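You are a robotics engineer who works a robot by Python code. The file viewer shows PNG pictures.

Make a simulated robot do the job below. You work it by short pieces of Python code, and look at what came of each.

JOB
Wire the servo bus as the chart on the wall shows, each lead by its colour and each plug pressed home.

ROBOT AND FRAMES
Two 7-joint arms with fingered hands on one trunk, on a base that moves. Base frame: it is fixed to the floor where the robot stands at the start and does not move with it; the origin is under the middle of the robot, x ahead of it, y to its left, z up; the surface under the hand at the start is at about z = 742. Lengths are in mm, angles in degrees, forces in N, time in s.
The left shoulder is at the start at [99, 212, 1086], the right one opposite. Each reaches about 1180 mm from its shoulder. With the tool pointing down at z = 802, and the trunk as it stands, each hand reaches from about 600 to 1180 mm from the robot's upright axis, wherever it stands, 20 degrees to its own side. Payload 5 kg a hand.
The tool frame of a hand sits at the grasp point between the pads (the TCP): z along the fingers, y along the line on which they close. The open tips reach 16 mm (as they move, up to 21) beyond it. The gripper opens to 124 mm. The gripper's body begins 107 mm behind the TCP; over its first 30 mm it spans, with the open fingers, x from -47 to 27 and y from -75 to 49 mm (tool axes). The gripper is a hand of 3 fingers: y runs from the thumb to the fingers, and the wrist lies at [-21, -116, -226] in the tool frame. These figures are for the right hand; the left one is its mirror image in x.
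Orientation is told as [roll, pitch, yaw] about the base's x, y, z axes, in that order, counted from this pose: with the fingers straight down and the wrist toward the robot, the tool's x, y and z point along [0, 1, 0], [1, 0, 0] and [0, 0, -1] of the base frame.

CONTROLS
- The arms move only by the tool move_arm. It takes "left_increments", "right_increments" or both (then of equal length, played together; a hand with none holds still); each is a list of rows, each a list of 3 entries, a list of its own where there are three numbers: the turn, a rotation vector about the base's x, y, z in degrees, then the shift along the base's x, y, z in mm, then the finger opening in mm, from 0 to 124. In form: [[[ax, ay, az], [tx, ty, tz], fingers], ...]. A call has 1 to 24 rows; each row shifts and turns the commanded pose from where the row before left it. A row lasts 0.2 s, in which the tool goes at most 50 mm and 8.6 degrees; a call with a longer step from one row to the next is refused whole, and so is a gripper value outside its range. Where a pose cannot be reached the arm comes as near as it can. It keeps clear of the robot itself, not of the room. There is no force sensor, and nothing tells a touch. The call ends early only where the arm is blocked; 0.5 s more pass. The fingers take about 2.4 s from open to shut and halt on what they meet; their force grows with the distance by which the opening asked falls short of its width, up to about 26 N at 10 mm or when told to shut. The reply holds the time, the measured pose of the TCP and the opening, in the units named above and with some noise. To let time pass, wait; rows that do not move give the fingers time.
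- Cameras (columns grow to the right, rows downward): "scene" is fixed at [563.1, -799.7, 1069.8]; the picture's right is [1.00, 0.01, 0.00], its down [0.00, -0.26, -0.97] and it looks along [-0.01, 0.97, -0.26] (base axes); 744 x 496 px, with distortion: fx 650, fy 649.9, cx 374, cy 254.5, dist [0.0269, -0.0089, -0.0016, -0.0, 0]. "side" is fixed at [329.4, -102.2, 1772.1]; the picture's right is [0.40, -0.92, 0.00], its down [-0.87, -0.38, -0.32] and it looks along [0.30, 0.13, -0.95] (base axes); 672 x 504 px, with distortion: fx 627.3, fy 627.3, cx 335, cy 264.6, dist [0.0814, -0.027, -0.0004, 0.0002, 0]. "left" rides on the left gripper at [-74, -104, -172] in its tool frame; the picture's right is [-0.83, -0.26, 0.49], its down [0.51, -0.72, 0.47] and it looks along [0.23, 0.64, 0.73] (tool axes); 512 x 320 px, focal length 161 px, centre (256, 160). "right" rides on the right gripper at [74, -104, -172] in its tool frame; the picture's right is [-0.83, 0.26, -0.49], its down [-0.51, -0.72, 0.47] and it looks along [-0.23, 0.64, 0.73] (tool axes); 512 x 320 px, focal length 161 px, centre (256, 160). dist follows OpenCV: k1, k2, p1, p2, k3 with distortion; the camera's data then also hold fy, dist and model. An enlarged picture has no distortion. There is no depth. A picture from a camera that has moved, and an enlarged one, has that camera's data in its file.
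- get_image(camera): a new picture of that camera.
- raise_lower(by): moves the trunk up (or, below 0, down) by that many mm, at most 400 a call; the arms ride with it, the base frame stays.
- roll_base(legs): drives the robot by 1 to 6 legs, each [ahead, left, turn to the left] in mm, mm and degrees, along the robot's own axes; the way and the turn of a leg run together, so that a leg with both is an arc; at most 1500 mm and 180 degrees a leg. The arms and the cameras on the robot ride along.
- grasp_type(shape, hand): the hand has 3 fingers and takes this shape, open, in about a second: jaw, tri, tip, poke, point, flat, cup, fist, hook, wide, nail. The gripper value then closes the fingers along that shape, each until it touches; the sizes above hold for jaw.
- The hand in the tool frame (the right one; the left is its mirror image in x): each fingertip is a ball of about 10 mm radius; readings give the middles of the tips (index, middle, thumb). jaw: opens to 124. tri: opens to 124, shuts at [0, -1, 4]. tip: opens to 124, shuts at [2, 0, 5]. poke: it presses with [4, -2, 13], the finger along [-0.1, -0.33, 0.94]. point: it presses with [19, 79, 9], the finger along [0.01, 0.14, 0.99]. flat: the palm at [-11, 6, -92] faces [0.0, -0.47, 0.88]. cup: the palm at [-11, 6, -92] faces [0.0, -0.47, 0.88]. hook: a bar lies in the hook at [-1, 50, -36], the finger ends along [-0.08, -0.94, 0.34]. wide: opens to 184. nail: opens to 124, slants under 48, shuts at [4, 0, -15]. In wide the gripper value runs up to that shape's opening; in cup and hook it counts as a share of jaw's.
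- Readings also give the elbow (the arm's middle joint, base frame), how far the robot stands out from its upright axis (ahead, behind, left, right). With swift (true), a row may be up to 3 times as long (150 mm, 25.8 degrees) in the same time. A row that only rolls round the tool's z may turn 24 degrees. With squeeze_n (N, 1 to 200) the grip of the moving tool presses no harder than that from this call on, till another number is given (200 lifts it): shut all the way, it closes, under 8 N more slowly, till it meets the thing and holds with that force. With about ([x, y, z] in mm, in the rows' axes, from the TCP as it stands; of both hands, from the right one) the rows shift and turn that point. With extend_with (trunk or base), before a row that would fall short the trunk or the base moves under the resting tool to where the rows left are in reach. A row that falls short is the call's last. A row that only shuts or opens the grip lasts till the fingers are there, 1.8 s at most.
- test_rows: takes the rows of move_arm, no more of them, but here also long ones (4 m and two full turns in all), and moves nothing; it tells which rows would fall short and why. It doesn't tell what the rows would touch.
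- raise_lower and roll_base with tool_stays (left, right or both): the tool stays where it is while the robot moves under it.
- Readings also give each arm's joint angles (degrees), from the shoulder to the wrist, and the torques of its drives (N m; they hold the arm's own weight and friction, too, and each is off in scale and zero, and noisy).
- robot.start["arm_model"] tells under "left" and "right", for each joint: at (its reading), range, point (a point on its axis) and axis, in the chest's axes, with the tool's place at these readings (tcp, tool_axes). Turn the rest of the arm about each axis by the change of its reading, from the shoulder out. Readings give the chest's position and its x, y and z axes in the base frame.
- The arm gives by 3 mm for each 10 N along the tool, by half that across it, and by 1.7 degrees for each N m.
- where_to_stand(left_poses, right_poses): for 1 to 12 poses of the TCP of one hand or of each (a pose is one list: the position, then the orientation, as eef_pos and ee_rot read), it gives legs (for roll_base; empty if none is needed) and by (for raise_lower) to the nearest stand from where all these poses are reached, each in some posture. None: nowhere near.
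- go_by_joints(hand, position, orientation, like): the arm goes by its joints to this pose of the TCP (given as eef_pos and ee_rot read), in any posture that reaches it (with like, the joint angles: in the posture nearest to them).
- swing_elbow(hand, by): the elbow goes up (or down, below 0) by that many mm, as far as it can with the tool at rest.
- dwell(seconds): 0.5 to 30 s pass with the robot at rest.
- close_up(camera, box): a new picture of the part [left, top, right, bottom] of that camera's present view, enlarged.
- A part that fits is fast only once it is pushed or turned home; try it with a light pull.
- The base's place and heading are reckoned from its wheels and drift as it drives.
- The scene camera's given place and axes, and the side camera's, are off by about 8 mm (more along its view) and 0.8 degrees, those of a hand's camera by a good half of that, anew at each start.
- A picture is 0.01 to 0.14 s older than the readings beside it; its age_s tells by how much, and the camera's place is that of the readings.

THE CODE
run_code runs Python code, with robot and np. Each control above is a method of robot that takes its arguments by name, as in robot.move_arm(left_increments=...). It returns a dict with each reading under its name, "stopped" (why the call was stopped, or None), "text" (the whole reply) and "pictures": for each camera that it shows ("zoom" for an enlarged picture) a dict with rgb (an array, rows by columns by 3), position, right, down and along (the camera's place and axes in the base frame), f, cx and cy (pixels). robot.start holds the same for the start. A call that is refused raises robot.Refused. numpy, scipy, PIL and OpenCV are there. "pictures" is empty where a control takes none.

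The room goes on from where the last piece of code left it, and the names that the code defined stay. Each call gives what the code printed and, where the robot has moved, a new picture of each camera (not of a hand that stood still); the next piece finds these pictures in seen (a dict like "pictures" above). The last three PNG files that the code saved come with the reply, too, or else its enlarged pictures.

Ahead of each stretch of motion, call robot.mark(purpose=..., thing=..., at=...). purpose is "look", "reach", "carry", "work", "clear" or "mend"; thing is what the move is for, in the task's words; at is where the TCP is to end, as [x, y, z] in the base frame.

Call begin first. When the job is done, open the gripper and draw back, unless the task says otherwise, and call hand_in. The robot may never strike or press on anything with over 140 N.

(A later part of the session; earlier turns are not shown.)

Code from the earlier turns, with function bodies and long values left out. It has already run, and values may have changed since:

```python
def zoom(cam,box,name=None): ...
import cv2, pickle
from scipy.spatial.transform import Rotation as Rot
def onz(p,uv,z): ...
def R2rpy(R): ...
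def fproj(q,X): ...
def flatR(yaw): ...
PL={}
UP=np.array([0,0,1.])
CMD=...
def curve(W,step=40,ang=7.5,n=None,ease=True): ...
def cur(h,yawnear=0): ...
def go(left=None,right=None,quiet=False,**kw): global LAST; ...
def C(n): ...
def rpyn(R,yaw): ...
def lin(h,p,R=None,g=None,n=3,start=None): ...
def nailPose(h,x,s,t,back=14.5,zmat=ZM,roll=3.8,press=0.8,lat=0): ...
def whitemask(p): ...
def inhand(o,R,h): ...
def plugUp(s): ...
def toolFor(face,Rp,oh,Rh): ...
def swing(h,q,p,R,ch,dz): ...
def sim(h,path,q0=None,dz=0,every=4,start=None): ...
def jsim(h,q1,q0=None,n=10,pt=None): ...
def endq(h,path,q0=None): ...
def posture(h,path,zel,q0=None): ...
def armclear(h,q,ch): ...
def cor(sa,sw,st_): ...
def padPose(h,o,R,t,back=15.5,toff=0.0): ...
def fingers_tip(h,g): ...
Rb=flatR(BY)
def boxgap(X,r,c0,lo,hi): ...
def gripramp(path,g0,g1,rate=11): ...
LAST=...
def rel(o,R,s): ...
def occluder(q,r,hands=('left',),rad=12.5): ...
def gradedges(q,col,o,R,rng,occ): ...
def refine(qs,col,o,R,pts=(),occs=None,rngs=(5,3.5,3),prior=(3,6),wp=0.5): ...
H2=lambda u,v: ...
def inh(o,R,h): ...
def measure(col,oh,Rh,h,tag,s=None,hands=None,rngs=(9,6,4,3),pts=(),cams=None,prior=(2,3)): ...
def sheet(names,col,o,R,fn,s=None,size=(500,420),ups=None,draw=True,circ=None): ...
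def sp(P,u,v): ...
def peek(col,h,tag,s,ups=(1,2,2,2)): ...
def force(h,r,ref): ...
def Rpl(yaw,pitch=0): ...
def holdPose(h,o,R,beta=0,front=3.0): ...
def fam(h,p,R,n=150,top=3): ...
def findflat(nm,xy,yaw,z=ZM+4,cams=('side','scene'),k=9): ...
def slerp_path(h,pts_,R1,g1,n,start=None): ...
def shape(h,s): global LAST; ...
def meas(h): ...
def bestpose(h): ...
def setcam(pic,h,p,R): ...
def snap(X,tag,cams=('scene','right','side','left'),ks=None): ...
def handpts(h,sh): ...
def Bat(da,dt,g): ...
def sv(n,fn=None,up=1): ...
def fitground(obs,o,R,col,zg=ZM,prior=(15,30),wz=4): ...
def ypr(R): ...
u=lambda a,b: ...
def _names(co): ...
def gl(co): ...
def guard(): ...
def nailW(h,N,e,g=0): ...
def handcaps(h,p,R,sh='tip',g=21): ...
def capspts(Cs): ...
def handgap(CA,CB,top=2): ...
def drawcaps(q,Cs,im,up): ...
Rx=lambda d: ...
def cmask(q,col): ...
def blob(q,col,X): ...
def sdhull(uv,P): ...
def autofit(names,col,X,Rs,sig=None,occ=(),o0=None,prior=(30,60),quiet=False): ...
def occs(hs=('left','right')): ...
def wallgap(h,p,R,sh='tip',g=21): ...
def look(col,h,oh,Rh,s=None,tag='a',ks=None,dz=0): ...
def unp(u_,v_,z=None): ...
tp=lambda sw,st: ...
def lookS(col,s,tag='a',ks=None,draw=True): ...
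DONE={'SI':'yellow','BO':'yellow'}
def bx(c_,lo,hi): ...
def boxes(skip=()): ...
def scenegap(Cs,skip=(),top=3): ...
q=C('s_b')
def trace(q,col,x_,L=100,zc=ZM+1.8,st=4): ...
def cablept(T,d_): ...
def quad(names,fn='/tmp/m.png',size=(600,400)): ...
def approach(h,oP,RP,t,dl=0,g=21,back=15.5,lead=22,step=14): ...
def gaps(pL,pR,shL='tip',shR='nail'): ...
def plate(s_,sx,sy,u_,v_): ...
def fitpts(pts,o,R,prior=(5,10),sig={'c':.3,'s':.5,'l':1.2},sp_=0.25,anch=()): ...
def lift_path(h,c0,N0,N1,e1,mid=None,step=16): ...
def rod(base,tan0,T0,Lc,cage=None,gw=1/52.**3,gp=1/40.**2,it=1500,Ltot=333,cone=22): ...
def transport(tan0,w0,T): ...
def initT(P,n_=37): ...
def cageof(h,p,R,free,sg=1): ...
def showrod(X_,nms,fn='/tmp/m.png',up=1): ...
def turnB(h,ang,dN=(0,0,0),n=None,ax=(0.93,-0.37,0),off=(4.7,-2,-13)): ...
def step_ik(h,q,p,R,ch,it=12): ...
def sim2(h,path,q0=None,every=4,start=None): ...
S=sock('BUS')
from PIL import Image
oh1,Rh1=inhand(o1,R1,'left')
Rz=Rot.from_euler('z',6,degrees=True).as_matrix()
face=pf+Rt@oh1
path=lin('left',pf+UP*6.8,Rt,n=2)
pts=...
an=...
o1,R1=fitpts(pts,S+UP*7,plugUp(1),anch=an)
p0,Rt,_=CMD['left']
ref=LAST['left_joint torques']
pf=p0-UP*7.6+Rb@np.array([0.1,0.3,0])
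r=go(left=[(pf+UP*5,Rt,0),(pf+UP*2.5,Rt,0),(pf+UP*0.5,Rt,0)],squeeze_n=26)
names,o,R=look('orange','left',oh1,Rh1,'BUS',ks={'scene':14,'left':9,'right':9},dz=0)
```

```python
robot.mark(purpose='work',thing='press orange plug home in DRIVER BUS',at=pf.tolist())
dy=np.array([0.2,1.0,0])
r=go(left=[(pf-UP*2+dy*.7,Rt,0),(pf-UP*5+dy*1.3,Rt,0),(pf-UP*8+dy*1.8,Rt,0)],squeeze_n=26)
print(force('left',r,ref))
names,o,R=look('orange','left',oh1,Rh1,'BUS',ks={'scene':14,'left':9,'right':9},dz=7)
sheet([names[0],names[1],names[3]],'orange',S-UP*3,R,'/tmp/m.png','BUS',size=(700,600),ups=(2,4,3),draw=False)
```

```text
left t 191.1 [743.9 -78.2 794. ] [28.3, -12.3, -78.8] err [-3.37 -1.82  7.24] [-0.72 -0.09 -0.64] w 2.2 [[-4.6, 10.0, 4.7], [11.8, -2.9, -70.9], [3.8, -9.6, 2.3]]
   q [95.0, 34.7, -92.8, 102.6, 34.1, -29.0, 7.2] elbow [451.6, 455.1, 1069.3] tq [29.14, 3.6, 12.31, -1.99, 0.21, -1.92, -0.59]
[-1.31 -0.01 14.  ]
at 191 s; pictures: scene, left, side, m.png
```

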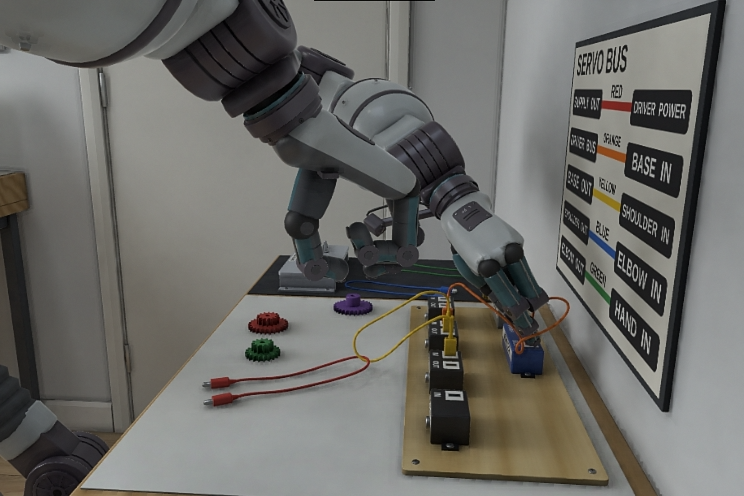

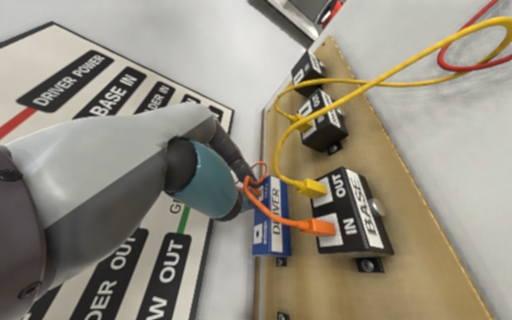

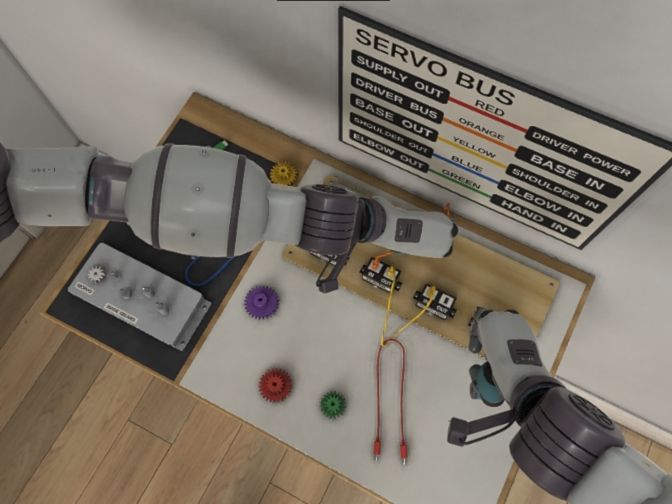

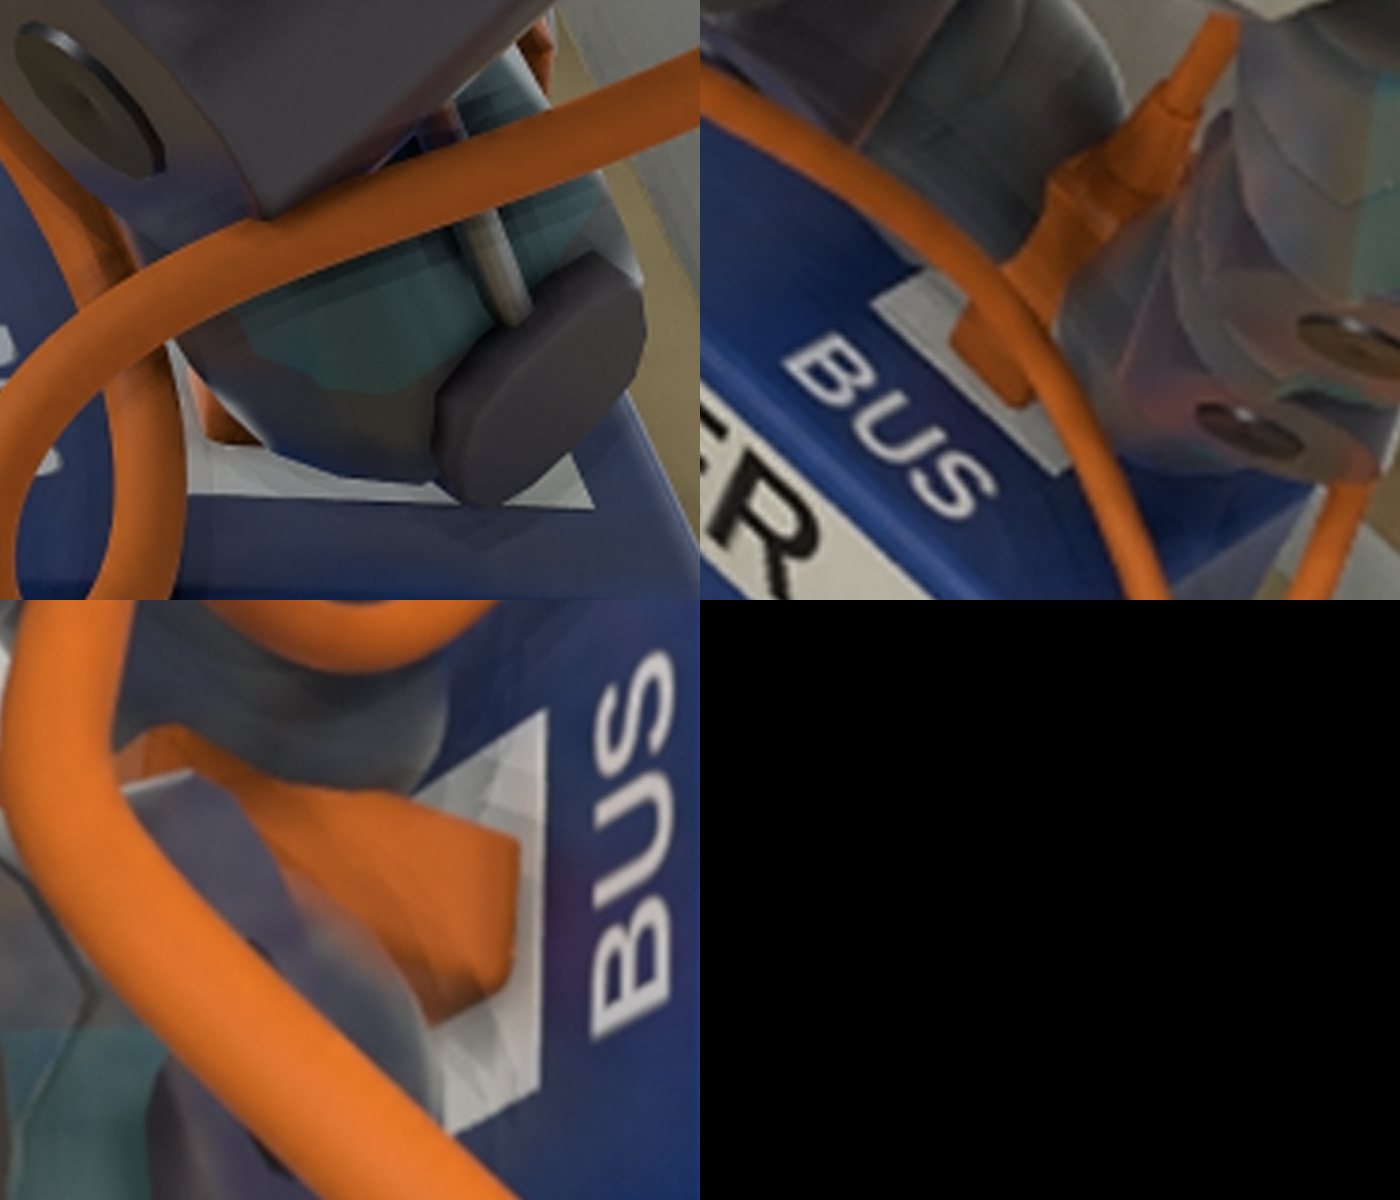

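```python
pp=np.array([745.3,-78.2,797.6])
robot.mark(purpose='work',thing='light pull on orange plug in DRIVER BUS',at=pp.tolist())
r=go(left=[(pp-UP*4,Rt,0),(pp,Rt,0)],squeeze_n=26)
print(force('left',r,ref))
names,o,R=look('orange','left',oh1,Rh1,'BUS',ks={'scene':14,'left':9,'right':9},dz=0)
sheet([names[0],names[1],names[3]],'orange',S-UP*3,R,'/tmp/m.png','BUS',size=(700,600),ups=(2,4,3),draw=False)
```

```text
left t 191.8 [746.4 -77.6 795.1] [28.1, -11.8, -78.6] err [ 1.1  0.6 -2.5] [-0.27  0.2  -0.48] w 1.7 [[-4.6, 10.0, 4.7], [11.8, -2.9, -70.9], [2.9, -9.0, 3.1]]
   q [96.0, 34.7, -93.3, 103.1, 34.4, -29.5, 7.8] elbow [459.5, 453.0, 1073.7] tq [41.17, 0.79, 21.68, 2.37, -0.41, 0.77, -0.61]
[-0.07  0.55 -3.54]
at 192 s; pictures: scene, side, m.png
```

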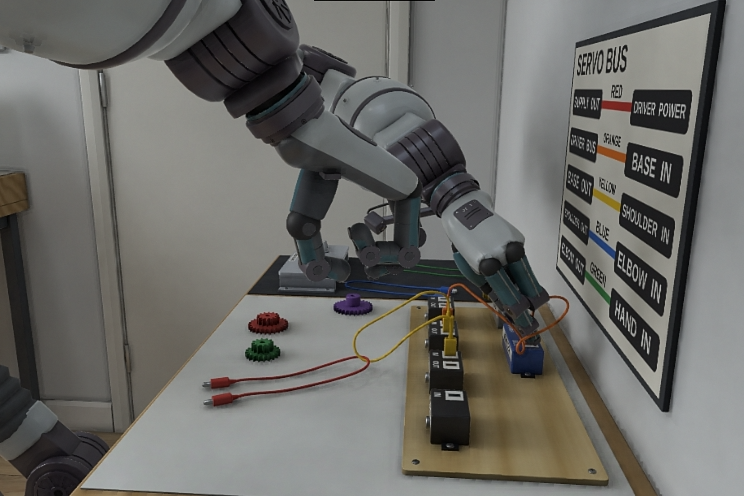

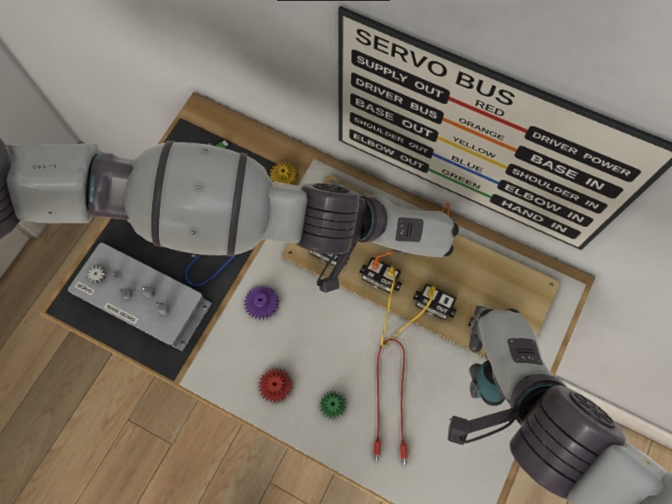

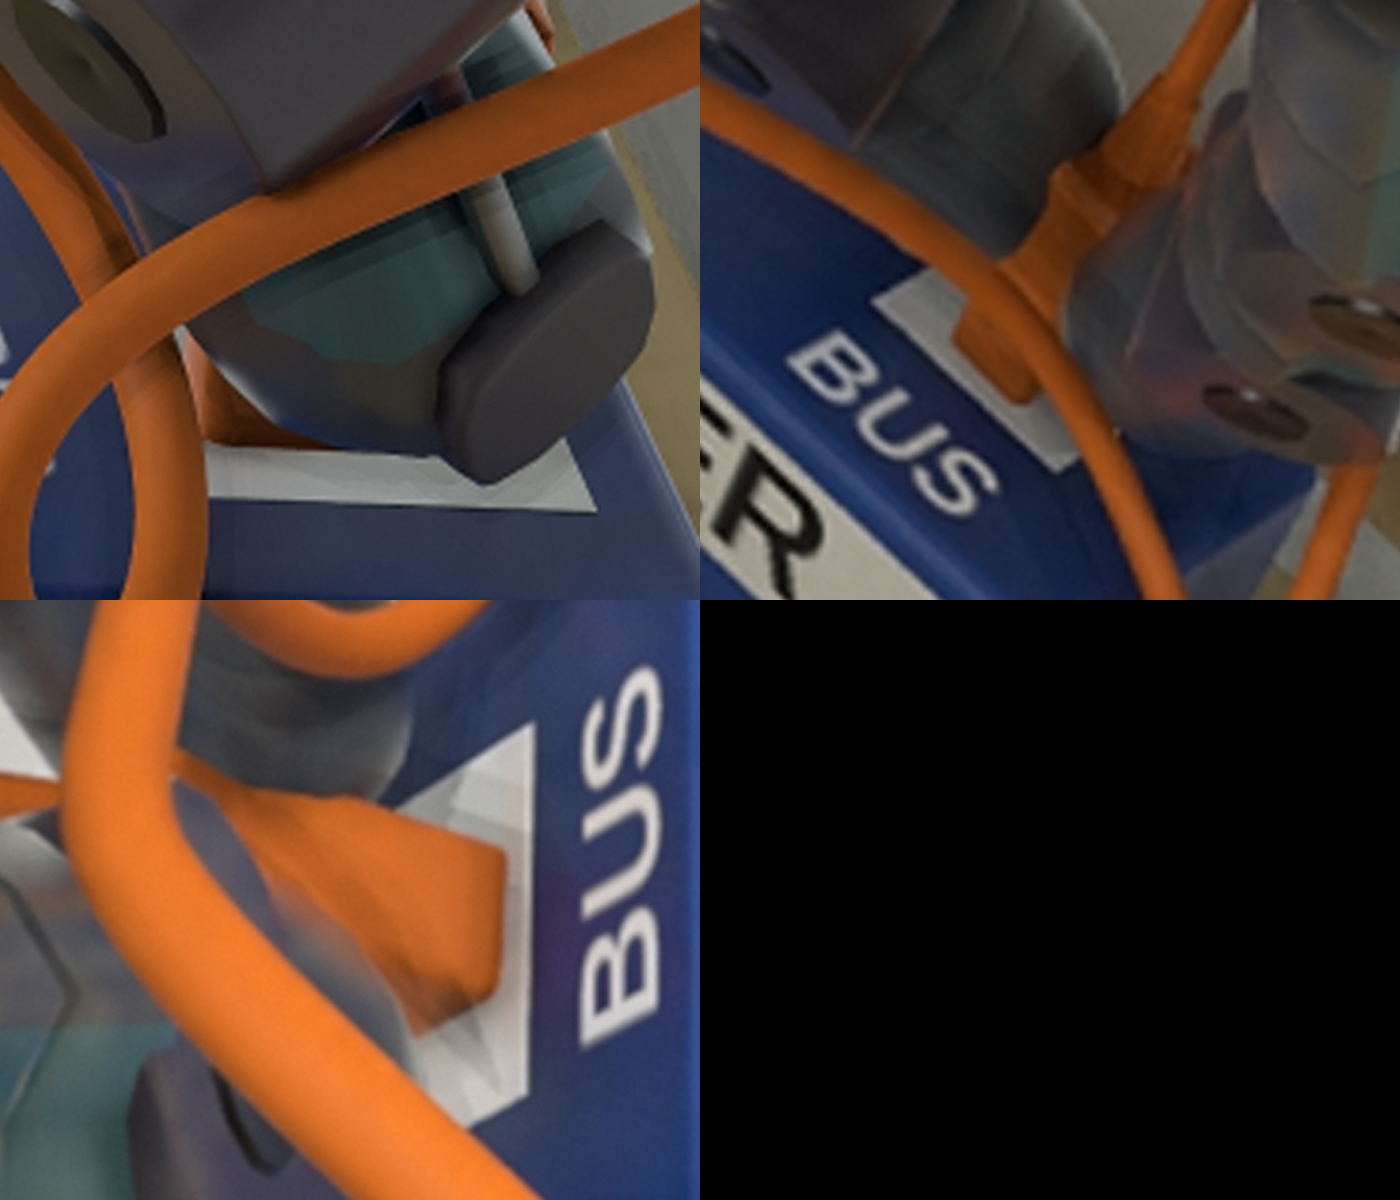

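```python
DONE['BUS']='orange'
p0=np.array([746.2,-77.0,796.0]); up_=np.array([-0.3,0.12,0.95])
robot.mark(purpose='clear',thing='orange plug in DRIVER BUS',at=(p0+up_*60).tolist())
r=go(left=[(p0,Rt,17),(p0+[0,2,1],Rt,17),(p0+up_*10+[0,2,0],Rt,17),(p0+up_*25,Rt,17),(p0+up_*45,Rt,17),(p0+up_*60,Rt,17)])
print(force('left',r,ref))
nm=snap(S+UP*25,'a',cams=('scene','right','left'),ks={'scene':5,'right':3.5,'left':2.5}); quad(nm,size=(700,467))
```

```text
left t 193.5 [727.5 -68.5 854. ] [28.2, -11.8, -78.6] err [-0.7  1.3  1. ] [-0.25  0.11 -0.46] w 18.2 [[-2.1, 19.4, 5.2], [11.7, -5.4, -57.0], [-0.2, -19.2, 3.0]]
   q [100.2, 37.6, -92.7, 109.5, 37.8, -33.4, 8.4] elbow [455.6, 475.8, 1106.2] tq [38.44, -0.81, 20.58, 1.94, -0.28, 0.66, -0.47]
[-1.51  3.91  0.63]
at 193 s; pictures: scene, left, side, m.png
```

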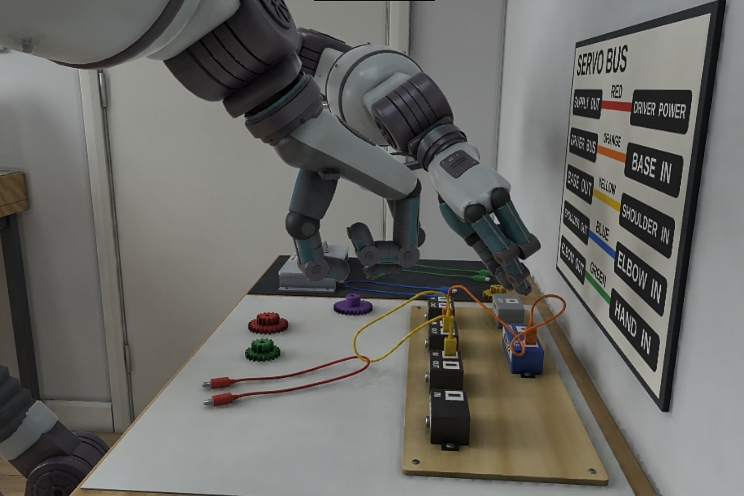

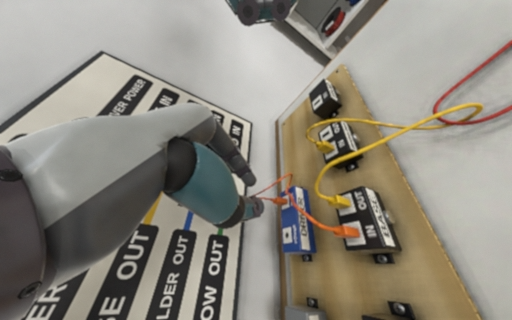

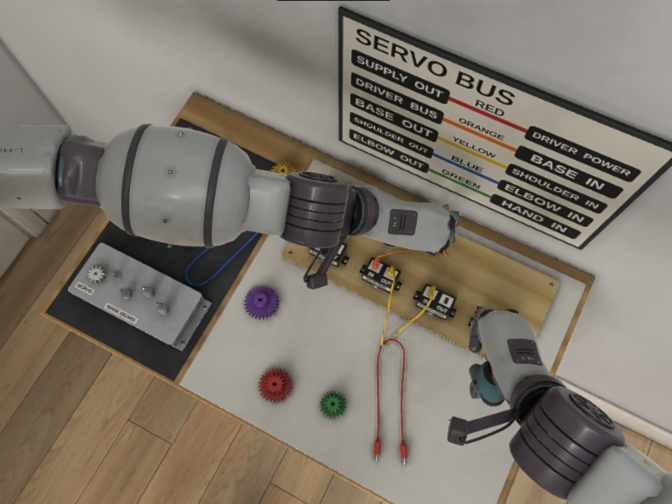

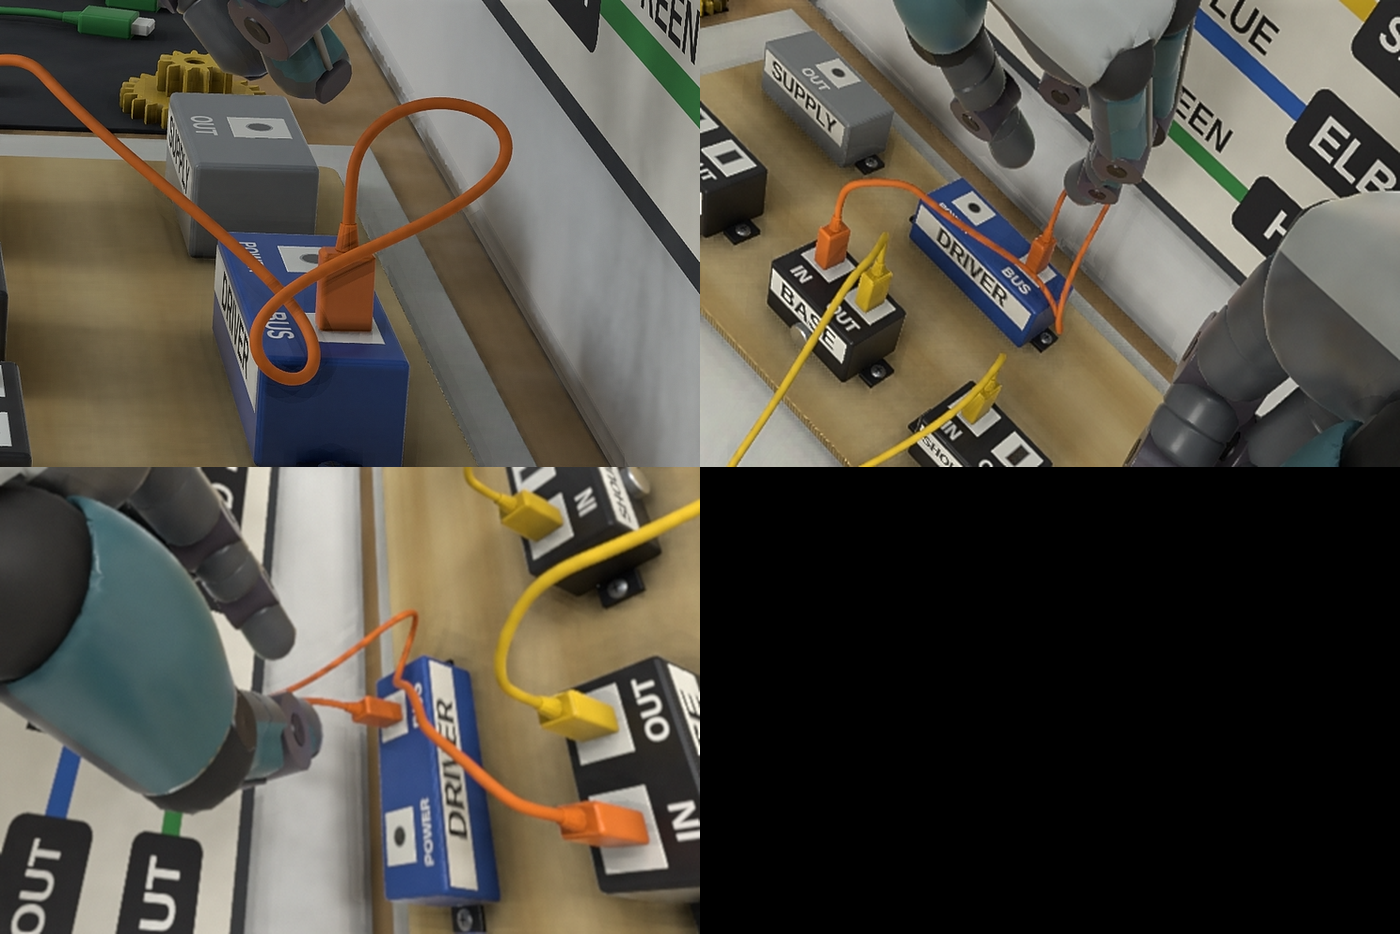

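```python
q=C('s_bg'); sv('s_bg','/tmp/a.png')
zoom('side',[100,120,340,300],'s_n'); sv('s_n','/tmp/b.png')
for nm_ in ('B1','B2','G1','G2'):
    T=trace(q,PL[nm_][0],PL[nm_][1],L=260); print(nm_); print(T[::4].round(0).tolist())
```

```text
Traceback (most recent call last):
  File "code206", line 1, in <module>
    q=C('s_bg'); sv('s_bg','/tmp/a.png')
                 ~~^^^^^^^^^^^^^^^^^^^^^
  File "code88", line 4, in sv
    im.save('/tmp/'+(fn or n)+'.png')
    ~~~~~~~^^^^^^^^^^^^^^^^^^^^^^^^^^
FileNotFoundError: [Errno 2] No such file or directory: '/tmp//tmp/a.png.png'
at 193 s; pictures: none, as the robot has not moved
```

```python
q=C('s_bg'); sv('s_bg','a')
zoom('side',[100,120,340,300],'s_n'); sv('s_n','b')
for nm_ in ('B1','B2','G1','G2'):
    T=trace(q,PL[nm_][0],PL[nm_][1],L=260); print(nm_); print(T[::4].round(0).tolist())
```

```text
B1
[[30.0, 665.0, 236.0, -20.0], [46.0, 651.0, 242.0, -20.0], [62.0, 636.0, 247.0, -19.0], [78.0, 620.0, 253.0, -20.0], [94.0, 606.0, 259.0, -23.0], [110.0, 591.0, 265.0, -24.0], [126.0, 576.0, 272.0, -24.0], [142.0, 562.0, 278.0, -24.0], [158.0, 547.0, 285.0, -24.0], [174.0, 533.0, 292.0, -24.0], [190.0, 518.0, 298.0, -24.0], [206.0, 504.0, 305.0, -24.0], [222.0, 489.0, 311.0, -24.0], [238.0, 474.0, 318.0, -24.0], [254.0, 460.0, 325.0, -24.0]]
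B2
[[30.0, 652.0, 198.0, -20.0], [46.0, 637.0, 204.0, -19.0], [62.0, 622.0, 210.0, -25.0], [78.0, 608.0, 217.0, -26.0], [94.0, 594.0, 224.0, -26.0], [110.0, 579.0, 231.0, -26.0], [126.0, 565.0, 238.0, -26.0], [142.0, 550.0, 245.0, -26.0], [158.0, 536.0, 252.0, -26.0], [174.0, 522.0, 259.0, -26.0], [190.0, 507.0, 266.0, -26.0], [206.0, 493.0, 273.0, -26.0], [222.0, 478.0, 280.0, -26.0], [238.0, 464.0, 287.0, -26.0], [254.0, 449.0, 293.0, -26.0]]
G1
[[30.0, 749.0, 345.0, -23.0], [46.0, 734.0, 352.0, -22.0], [62.0, 719.0, 357.0, -21.0], [78.0, 704.0, 363.0, -22.0], [94.0, 690.0, 370.0, -24.0], [110.0, 675.0, 376.0, -22.0], [126.0, 660.0, 382.0, -21.0], [142.0, 645.0, 388.0, -21.0], [158.0, 630.0, 394.0, -21.0], [174.0, 615.0, 399.0, -21.0], [190.0, 600.0, 405.0, -21.0], [206.0, 585.0, 411.0, -21.0], [222.0, 571.0, 417.0, -21.0], [238.0, 556.0, 423.0, -21.0], [254.0, 541.0, 428.0, -21.0]]
G2
[[30.0, 733.0, 308.0, -24.0], [46.0, 718.0, 315.0, -22.0], [62.0, 703.0, 320.0, -21.0], [78.0, 688.0, 326.0, -22.0], [94.0, 674.0, 333.0, -23.0], [110.0, 659.0, 339.0, -22.0], [126.0, 644.0, 345.0, -22.0], [142.0, 629.0, 350.0, -21.0], [158.0, 614.0, 356.0, -21.0], [174.0, 599.0, 362.0, -21.0], [190.0, 584.0, 368.0, -21.0], [206.0, 569.0, 373.0, -21.0], [222.0, 554.0, 379.0, -21.0], [238.0, 539.0, 385.0, -21.0], [254.0, 524.0, 390.0, -21.0]]
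at 193 s; pictures: a.png, b.png
```

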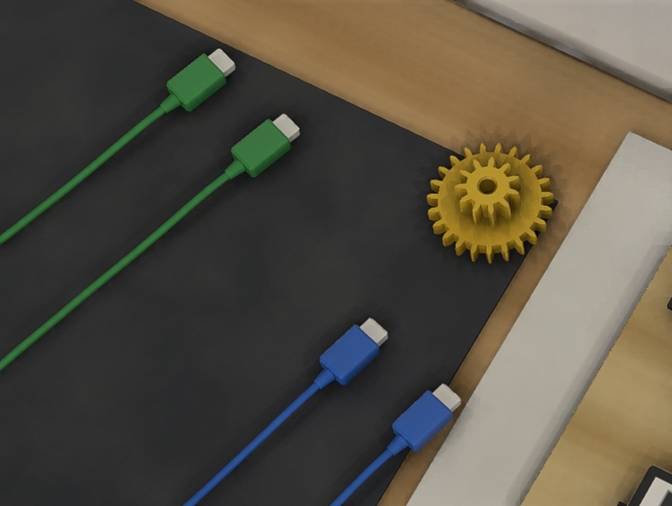

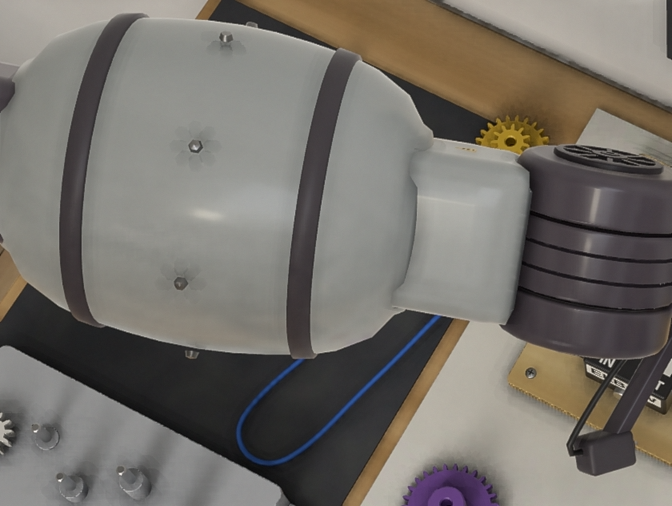

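```python
zoom('side',[180,215,285,294],'s_n'); q=C('s_n'); sv('s_n','b')
m=cmask(q,'blue'); ys,xs_=np.nonzero(m); D=np.c_[(xs_-q['cx'])/q['f'],(ys-q['cy'])/q['f'],np.ones(len(ys))]@np.array([q['right'],q['down'],q['along']])
P=(q['position']+D*((742.8-q['position'][2])/D[:,2])[:,None])[:,:2]
for x_ in range(520,650,10):
    s_=P[abs(P[:,0]-x_)<1,1]
    if len(s_):
        s_=np.sort(s_); gp=np.split(s_,np.where(np.diff(s_)>3)[0]+1); print(x_,[round(g_.mean(),1) for g_ in gp])
for uv in [(600,240),(330,500),(0,270),(200,420),(215,460)]: print(uv,onz(q,np.array(uv,float),741).round(0))
```

```text
520 [np.float64(251.1), np.float64(272.4)]
530 [np.float64(241.9), np.float64(280.8)]
540 [np.float64(236.8), np.float64(281.9)]
550 [np.float64(232.8), np.float64(280.1)]
560 [np.float64(229.5), np.float64(277.1)]
570 [np.float64(226.5), np.float64(273.4)]
580 [np.float64(223.2), np.float64(269.0)]
590 [np.float64(219.7)]
600 [np.float64(216.2)]
610 [np.float64(212.8)]
620 [np.float64(209.6)]
630 [np.float64(206.5)]
640 [np.float64(203.2)]
(600, 240) [624. 159. 741.]
(330, 500) [529. 194. 741.]
(0, 270) [551. 305. 741.]
(200, 420) [535. 236. 741.]
(215, 460) [526. 227. 741.]
at 193 s; pictures: b.png
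```

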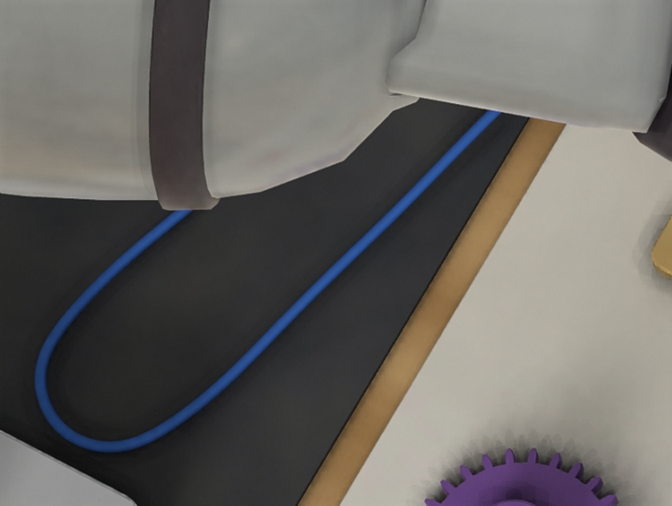

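```python
Tb=trace(C('s_n'),'blue',np.array([680.3,188,745.1,-20.]),L=130,zc=742.8) 
print(Tb[::3].round(1).tolist())
xs=cablept(Tb,94); print(xs)
pS,RS=nailPose('left',xs,-1,0,back=0,press=1.0,zmat=741.0); eS=rpyn(RS,-100); print(pS,eS)
print('edge',onz(C('s_n'),np.array([527.,118]),741),onz(C('s_n'),np.array([300.,503]),741))
p,Rt,_=CMD['left']; print('open tips',p+Rt@np.array([0,-72,2]),p+Rt@np.array([-9,71,4]))
def leanR(R_,head,ang):
    "turn so that the fingers point toward the plug's heading"
    w=flatR(head)[:,1]; return Rot.from_rotvec(-w*np.radians(ang)).as_matrix()@R_
for head in (-19,-40,-60):
  for N1 in ([600,205,830],[600,170,850]):
    RB=leanR(Rot.from_euler('z',head+19,degrees=True).as_matrix()@RS,head,48); eB=rpyn(RB,-110); WB=nailW('left',N1,eB)
    oP=np.array(N1)+flatR(head)[:,0]*62-UP*58; RP=Rpl(head,55)
    print(head,N1,eB.round(0),'plug',oP.round(0),scenegap(handcaps('left',WB[:3],RB,'nail',10)))
    fam('left',WB[:3],RB)
    for t_ in (60,70):
        pA,RA=padPose('right',oP,RP,t_); print('  A',t_,pA.round(0),R2rpy(RA).round(0),handgap(handcaps('left',WB[:3],RB,'nail',10),handcaps('right',pA,RA,'tip',21)),scenegap(handcaps('right',pA,RA,'tip',21),top=1))
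    fam('right',pA,RA)
```

```text
[[30.0, 652.1, 198.3, -20.0], [42.0, 641.0, 202.9, -22.6], [54.0, 629.6, 206.7, -18.3], [66.0, 618.1, 210.2, -17.3], [78.0, 606.7, 214.0, -18.2], [90.0, 595.4, 217.8, -18.9], [102.0, 584.1, 221.9, -19.6], [114.0, 572.7, 225.6, -18.1], [126.0, 561.2, 229.2, -17.3]]
[591.61 219.15 743.6  -19.79]
[594.87 216.1  736.07] [   0.     -3.8  -109.79]
edge [647.88 192.78 741.  ] [524.73 200.49 741.  ]
open tips [714.74  -0.91 836.83] [ 736.89 -140.64  859.61]
-19 [600, 205, 830] [  48.   -2. -112.] plug [659. 185. 772.] [(47, 'stand', 'idx1'), (64, 'purple', 'idx2'), (92, 'board', 'idx2')]
    23 [ 112.   73. -117.  120.  140.  -15. -136.] [ 242.  659. 1199.] [509. 372. 993.]
    23 [ 29.  46.  -9. 120. -92.  61.  74.] [116. 551. 895.] [509. 372. 993.]
  A 60 [651. 188. 789.] [-5.  0. 71.] [(20, 'mid1', 'thenar'), (21, 'mid2', 'thenar')] [(34, 'board', 'th2')]
  A 70 [650. 188. 789.] [-15.   0.  71.] [(3, 'mid1', 'thenar'), (4, 'mid2', 'thenar')] [(34, 'board', 'th2')]
    40 [ 91.  20. -86. 103.  42. -57.  13.] [ 487. -343. 1027.] [ 577.   91. 1013.]
    26 [ 117.   15. -116.  103. -137.   39. -140.] [ 544. -306. 1207.] [ 577.   91. 1013.]
-19 [600, 170, 850] [  48.   -2. -112.] plug [659. 150. 792.] [(76, 'stand', 'idx1'), (83, 'purple', 'idx2'), (96, 'E', 'idx2')]
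    20 [ 113.   71. -115.  123.  124.  -13. -118.] [ 260.  652. 1200.] [ 509.  337. 1013.]
    20 [ 33.  47. -14. 123. -96.  59.  81.] [139. 553. 901.] [ 509.  337. 1013.]
  A 60 [651. 153. 809.] [-5.  0. 71.] [(20, 'mid1', 'thenar'), (21, 'mid2', 'thenar')] [(32, 'E', 'th2')]
  A 70 [650. 153. 809.] [-15.   0.  71.] [(3, 'mid1', 'thenar'), (4, 'mid2', 'thenar')] [(32, 'E', 'th2')]
    36 [103.  24. -97. 107.  45. -50.  21.] [ 508. -375. 1109.] [ 577.   56. 1033.]
    5 [ 139.    4. -141.  107. -158.   22.  -96.] [ 531. -219. 1377.] [ 577.   56. 1033.]
-40 [600, 205, 830] [  48.   -2. -133.] plug [647. 165. 772.] [(38, 'stand', 'idx1'), (65, 'purple', 'idx2'), (99, 'board', 'idx2')]
    33 [  70.   69.  -63.  110.  127.  -50. -138.] [ 224.  645. 1092.] [575. 394. 993.]
    33 [ 38.  44. -12. 110. -79.  79.  56.] [168. 540. 895.] [575. 394. 993.]
  A 60 [641. 171. 789.] [-5.  0. 50.] [(20, 'mid1', 'thenar'), (21, 'mid2', 'thenar')] [(29, 'board', 'th2')]
  A 70 [641. 172. 789.] [-15.   0.  50.] [(3, 'mid1', 'thenar'), (4, 'mid2', 'thenar')] [(29, 'board', 'th2')]
    36 [ 109.   16. -109.  107.   34.  -60.   57.] [ 536. -313. 1153.] [ 537.  107. 1013.]
    18 [ 127.    7. -129.  107. -144.   47. -101.] [ 549. -239. 1289.] [ 537.  107. 1013.]
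-40 [600, 170, 850] [  48.   -2. -133.] plug [647. 130. 792.] [(63, 'stand', 'idx1'), (81, 'purple', 'idx2'), (104, 'E', 'idx3')]
    30 [  91.   69.  -86.  113.  133.  -42. -138.] [ 260.  644. 1139.] [ 575.  359. 1013.]
    30 [ 41.  45. -16. 113. -80.  75.  61.] [187. 543. 904.] [ 575.  359. 1013.]
  A 60 [641. 136. 809.] [-5.  0. 50.] [(20, 'mid1', 'thenar'), (21, 'mid2', 'thenar')] [(25, 'E', 'th2')]
  A 70 [641. 137. 809.] [-15.   0.  50.] [(3, 'mid1', 'thenar'), (4, 'mid2', 'thenar')] [(26, 'E', 'th2')]
    32 [ 114.   20. -111.  111.   36.  -58.   58.] [ 533. -344. 1185.] [ 537.   72. 1033.]
    16 [ 131.   10. -131.  111. -145.   46. -100.] [ 542. -265. 1320.] [ 537.   72. 1033.]
-60 [600, 205, 830] [  48.   -2. -153.] plug [631. 151. 772.] [(35, 'stand', 'idx1'), (69, 'purple', 'idx2'), (102, 'board', 'idx3')]
    28 [  60.   56.  -42.  101.  120.  -80. -143.] [ 248.  596. 1004.] [641. 391. 993.]
    42 [ 78.  63. -68. 101. -49.  70.  30.] [ 273.  621. 1082.] [641. 391. 993.]
  A 60 [627. 159. 789.] [-5.  0. 30.] [(20, 'mid1', 'thenar'), (21, 'mid2', 'thenar')] [(31, 'board', 'th2')]
  A 70 [627. 160. 789.] [-15.   0.  30.] [(3, 'mid1', 'thenar'), (4, 'mid2', 'thenar')] [(31, 'board', 'th2')]
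    35 [ 111.   12. -110.  108.   35.  -75.   77.] [ 543. -282. 1160.] [ 508.  134. 1013.]
    22 [ 124.    6. -124.  108. -140.   66.  -90.] [ 552. -230. 1261.] [ 508.  134. 1013.]
-60 [600, 170, 850] [  48.   -2. -153.] plug [631. 116. 792.] [(55, 'stand', 'idx1'), (81, 'purple', 'idx2'), (107, 'board', 'th2')]
    32 [  58.   52.  -37.  104.  116.  -82. -136.] [257. 573. 975.] [ 641.  356. 1013.]
    40 [ 68.  57. -51. 104. -57.  75.  39.] [ 271.  599. 1030.] [ 641.  356. 1013.]
  A 60 [627. 124. 809.] [-5.  0. 30.] [(20, 'mid1', 'thenar'), (21, 'mid2', 'thenar')] [(33, 'E', 'idx3')]
  A 70 [627. 125. 809.] [-15.   0.  30.] [(3, 'mid1', 'thenar'), (4, 'mid2', 'thenar')] [(33, 'E', 'idx3')]
    31 [ 115.   16. -113.  113.   36.  -73.   79.] [ 542. -310. 1198.] [ 508.   99. 1033.]
    23 [ 123.   12. -121.  113. -141.   68.  -94.] [ 548. -281. 1256.] [ 508.   99. 1033.]
at 193 s; pictures: none, as the robot has not moved
```

```python
c0=cur('left',-80)
W=[c0,[700,-20,885,20,-9,-88,100],[630,150,860,5,-5,-104,45],[*(pS+UP*40),*eS,20],[*(pS+UP*12),*eS,20]]
W=[np.array(w_,float) for w_ in W]; W[0][6]=124
pathL=curve(W,step=34,ang=7); pathL=gripramp(pathL,124,20); print(len(pathL),[round(p_[2]) for p_ in pathL])
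q_=sim2('left',pathL+[(pS,RS,20)])
print([scenegap(handcaps('left',p_[0],p_[1],'nail',p_[2]),top=1)[0] for p_ in pathL])
N0=xs[:3]; N1=np.array([602,188,842.]); head=-40
RB=leanR(Rot.from_euler('z',head+19,degrees=True).as_matrix()@RS,head,48); eB=rpyn(RB,-110)
lp=lift_path('left',np.r_[pS,eS,0],N0,N1,eB); print(len(lp))
q2=sim2('left',lp,q0=q_)
print([scenegap(handcaps('left',p_[0],p_[1],'nail',10),top=1)[0] for p_ in lp])
```

```text
14 [113, 102, 91, 80, 69, 58, 47, 36, 25, 20, 20, 20, 20, 20]
0 [721. -58. 864.] [104.  39. -96. 110.  46. -31.   4.] elb [ 457.  485. 1133.] (190, 164) 0.0
4 [672.  46. 881.] [ 115.   49. -103.  109.  108.  -34.  -53.] elb [ 416.  548. 1201.] (236, 135) 0.0
8 [626. 157. 857.] [ 111.   57. -100.  106.  122.  -52.  -74.] elb [ 365.  592. 1188.] (233, 131) 0.0
12 [595. 216. 762.] [ 104.   58. -103.  100.  123.  -56.  -86.] elb [ 351.  597. 1155.] (158, 139) 0.0
14 [595. 216. 736.] [ 102.   57. -103.   98.  123.  -55.  -88.] elb [ 355.  592. 1143.] (137, 139) 0.0
left worst (table, wall) [137 130] miss 0.0 joint step 21
[(61, 'bBI', 'th2'), (80, 'bBI', 'th2'), (91, 'bBO', 'idx3'), (84, 'bBI', 'idx3'), (81, 'bBI', 'idx2'), (83, 'bBI', 'idx2'), (97, 'bBI', 'idx2'), (93, 'E', 'idx3'), (90, 'E', 'idx2'), (89, 'E', 'idx2'), (64, 'purple', 'idx2'), (40, 'purple', 'idx2'), (18, 'purple', 'idx2'), (11, 'purple', 'idx2')]
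13
0 [595. 216. 743.] [ 103.   57. -103.   99.  123.  -56.  -87.] elb [ 354.  593. 1146.] (143, 139) 0.0
4 [596. 212. 790.] [ 106.   60. -102.  104.  121.  -55.  -88.] elb [ 337.  608. 1165.] (178, 153) 0.0
8 [602. 194. 829.] [ 102.   66.  -96.  112.  122.  -46. -110.] elb [ 289.  636. 1165.] (186, 201) 0.0
12 [605. 183. 842.] [  93.   70.  -88.  112.  136.  -43. -142.] elb [ 256.  648. 1145.] (153, 225) 0.0
left worst (table, wall) [143 139] miss 0.0 joint step 10
[(11, 'purple', 'idx2'), (15, 'purple', 'idx2'), (20, 'purple', 'idx2'), (28, 'purple', 'idx2'), (38, 'purple', 'idx2'), (48, 'purple', 'idx2'), (51, 'stand', 'idx2'), (53, 'stand', 'idx2'), (54, 'stand', 'idx2'), (55, 'stand', 'idx1'), (54, 'stand', 'idx1'), (53, 'stand', 'idx1'), (51, 'stand', 'idx1')]
at 193 s; pictures: none, as the robot has not moved
```

```python
robot.mark(purpose='reach',thing='blue lead',at=pS.tolist())
shape('left','nail')
r=go(left=pathL,squeeze_n=5)
nm=snap(xs[:3]+UP*6,'a',cams=('scene','left','side'),ks={'scene':10,'left':5,'side':6})
ims=[]
for n_ in nm:
    q=C(n_); im=q['rgb'].copy()
    for X_ in [np.r_[t_[1:3],742.8] for t_ in Tb[::2]]: cv2.circle(im,tuple(np.round(fproj(q,X_)[0]).astype(int)),2,(255,255,0),-1)
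    cv2.circle(im,tuple(np.round(fproj(q,xs[:3])[0]).astype(int)),4,(255,0,0),1)
    ims.append(np.array(Image.fromarray(im).resize((700,467))))
Image.fromarray(np.vstack([np.hstack(ims[:2]),np.hstack([ims[2],ims[2]*0])])).save('/tmp/m.png')
```

```text
left t 197.8 [596.  215.8 747.7] [-0.1, -4.0, -109.9] err [ 1.13 -0.3  -0.37] [-0.15  0.16 -0.12] w 20.8 [[-4.5, 18.6, -14.9], [13.4, -4.1, -56.9], [-1.8, -22.1, -15.1]]
   q [101.7, 56.9, -101.1, 98.5, 122.1, -56.8, -87.0] elbow [353.3, 590.8, 1142.4] tq [33.35, 4.1, 18.38, -0.04, 1.07, -0.56, -0.54]
at 198 s; pictures: scene, left, side, m.png
```

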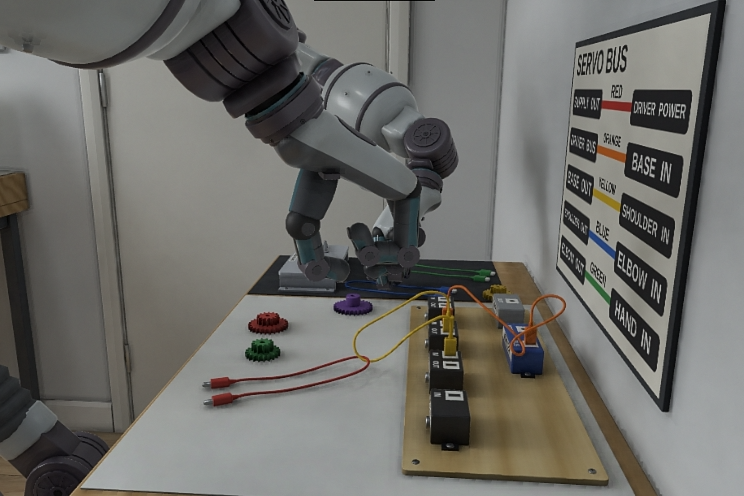

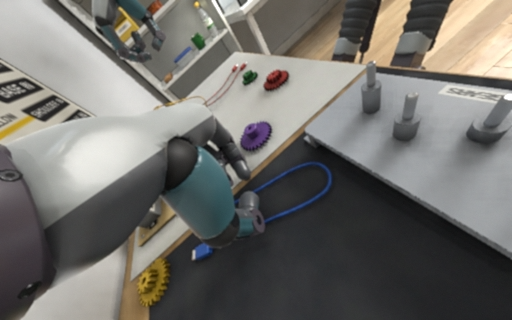

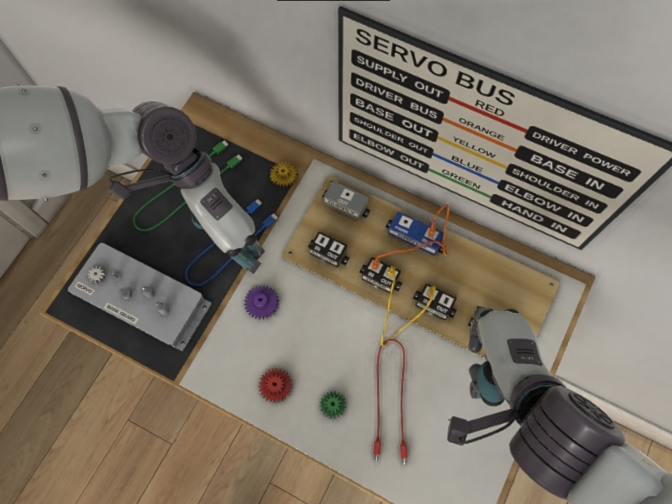

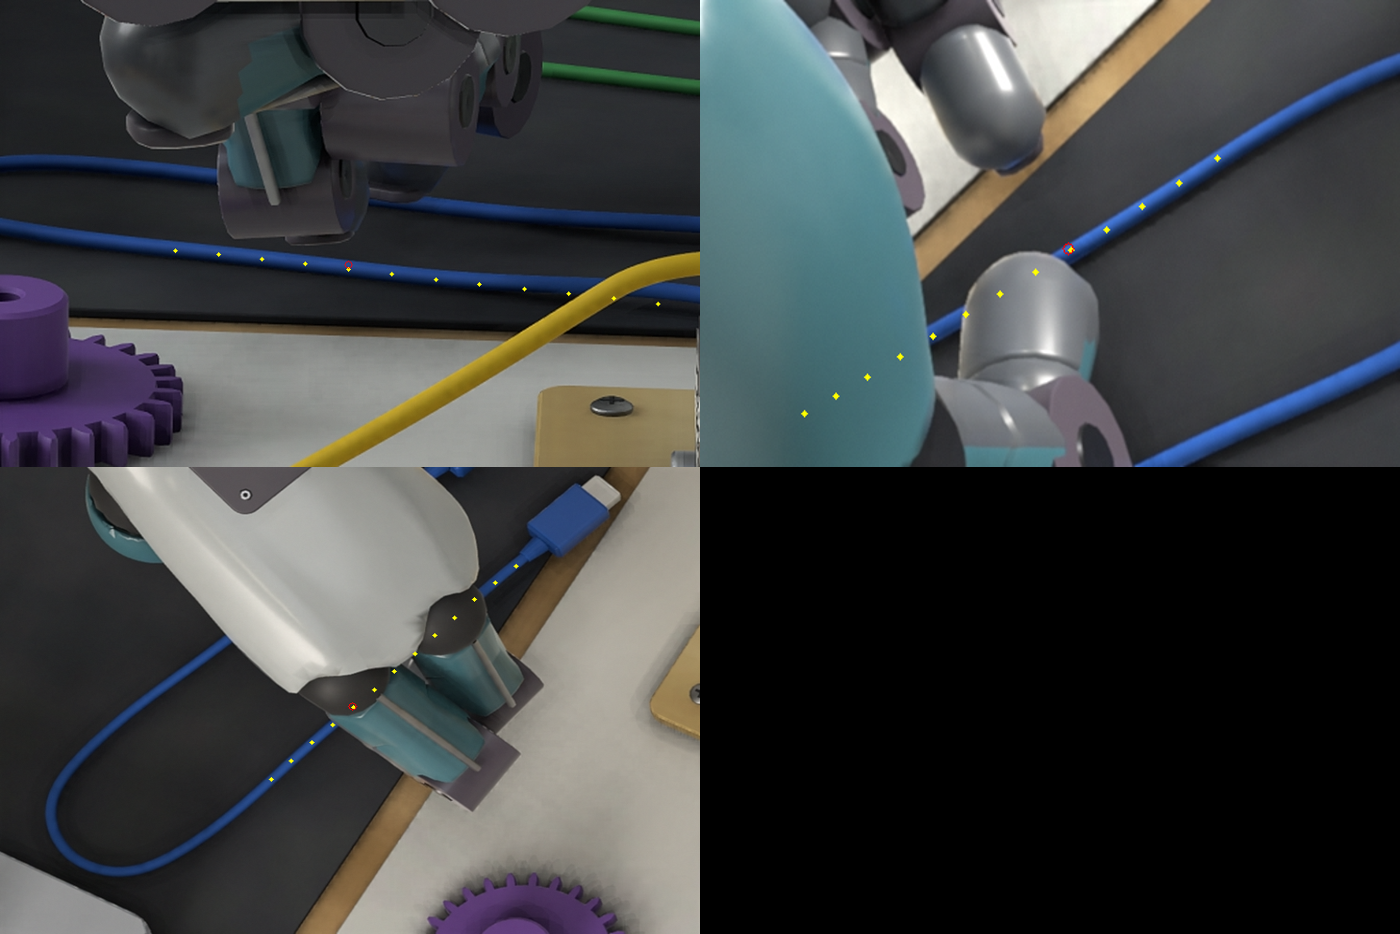

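```python
zoom('side',[120,130,260,235],'s_green')
ref=LAST['left_joint torques']
pS=pS+np.array([-0.6,0.2,0.3])
robot.mark(purpose='reach',thing='blue lead',at=pS.tolist())
r=go(left=[(pS+UP*4,RS,20),(pS,RS,20),(pS,RS,0),(pS,RS,0),(pS+UP*0.7,RS,0),(pS+UP*0.7,RS,0)],squeeze_n=5)
print(force('left',r,ref))
nm=snap(xs[:3]+UP*6,'a',cams=('scene','left'),ks={'scene':12,'left':6}); quad(nm,size=(700,467))
```

```text
left t 200.6 [594.2 216.5 737.8] [-0.1, -3.9, -109.8] err [-0.07  0.2   0.73] [-0.06  0.13 -0.02] w 0.3 [[-6.8, 6.4, -14.0], [13.2, -5.4, -59.3], [-3.3, -9.0, -16.3]]
   q [100.7, 56.7, -101.0, 97.9, 121.7, -56.3, -87.5] elbow [353.7, 589.7, 1140.0] tq [31.09, 3.68, 17.65, -0.32, 1.06, -0.89, -0.57]
[0.35 0.66 3.05]
at 201 s; pictures: scene, left, side, m.png
```

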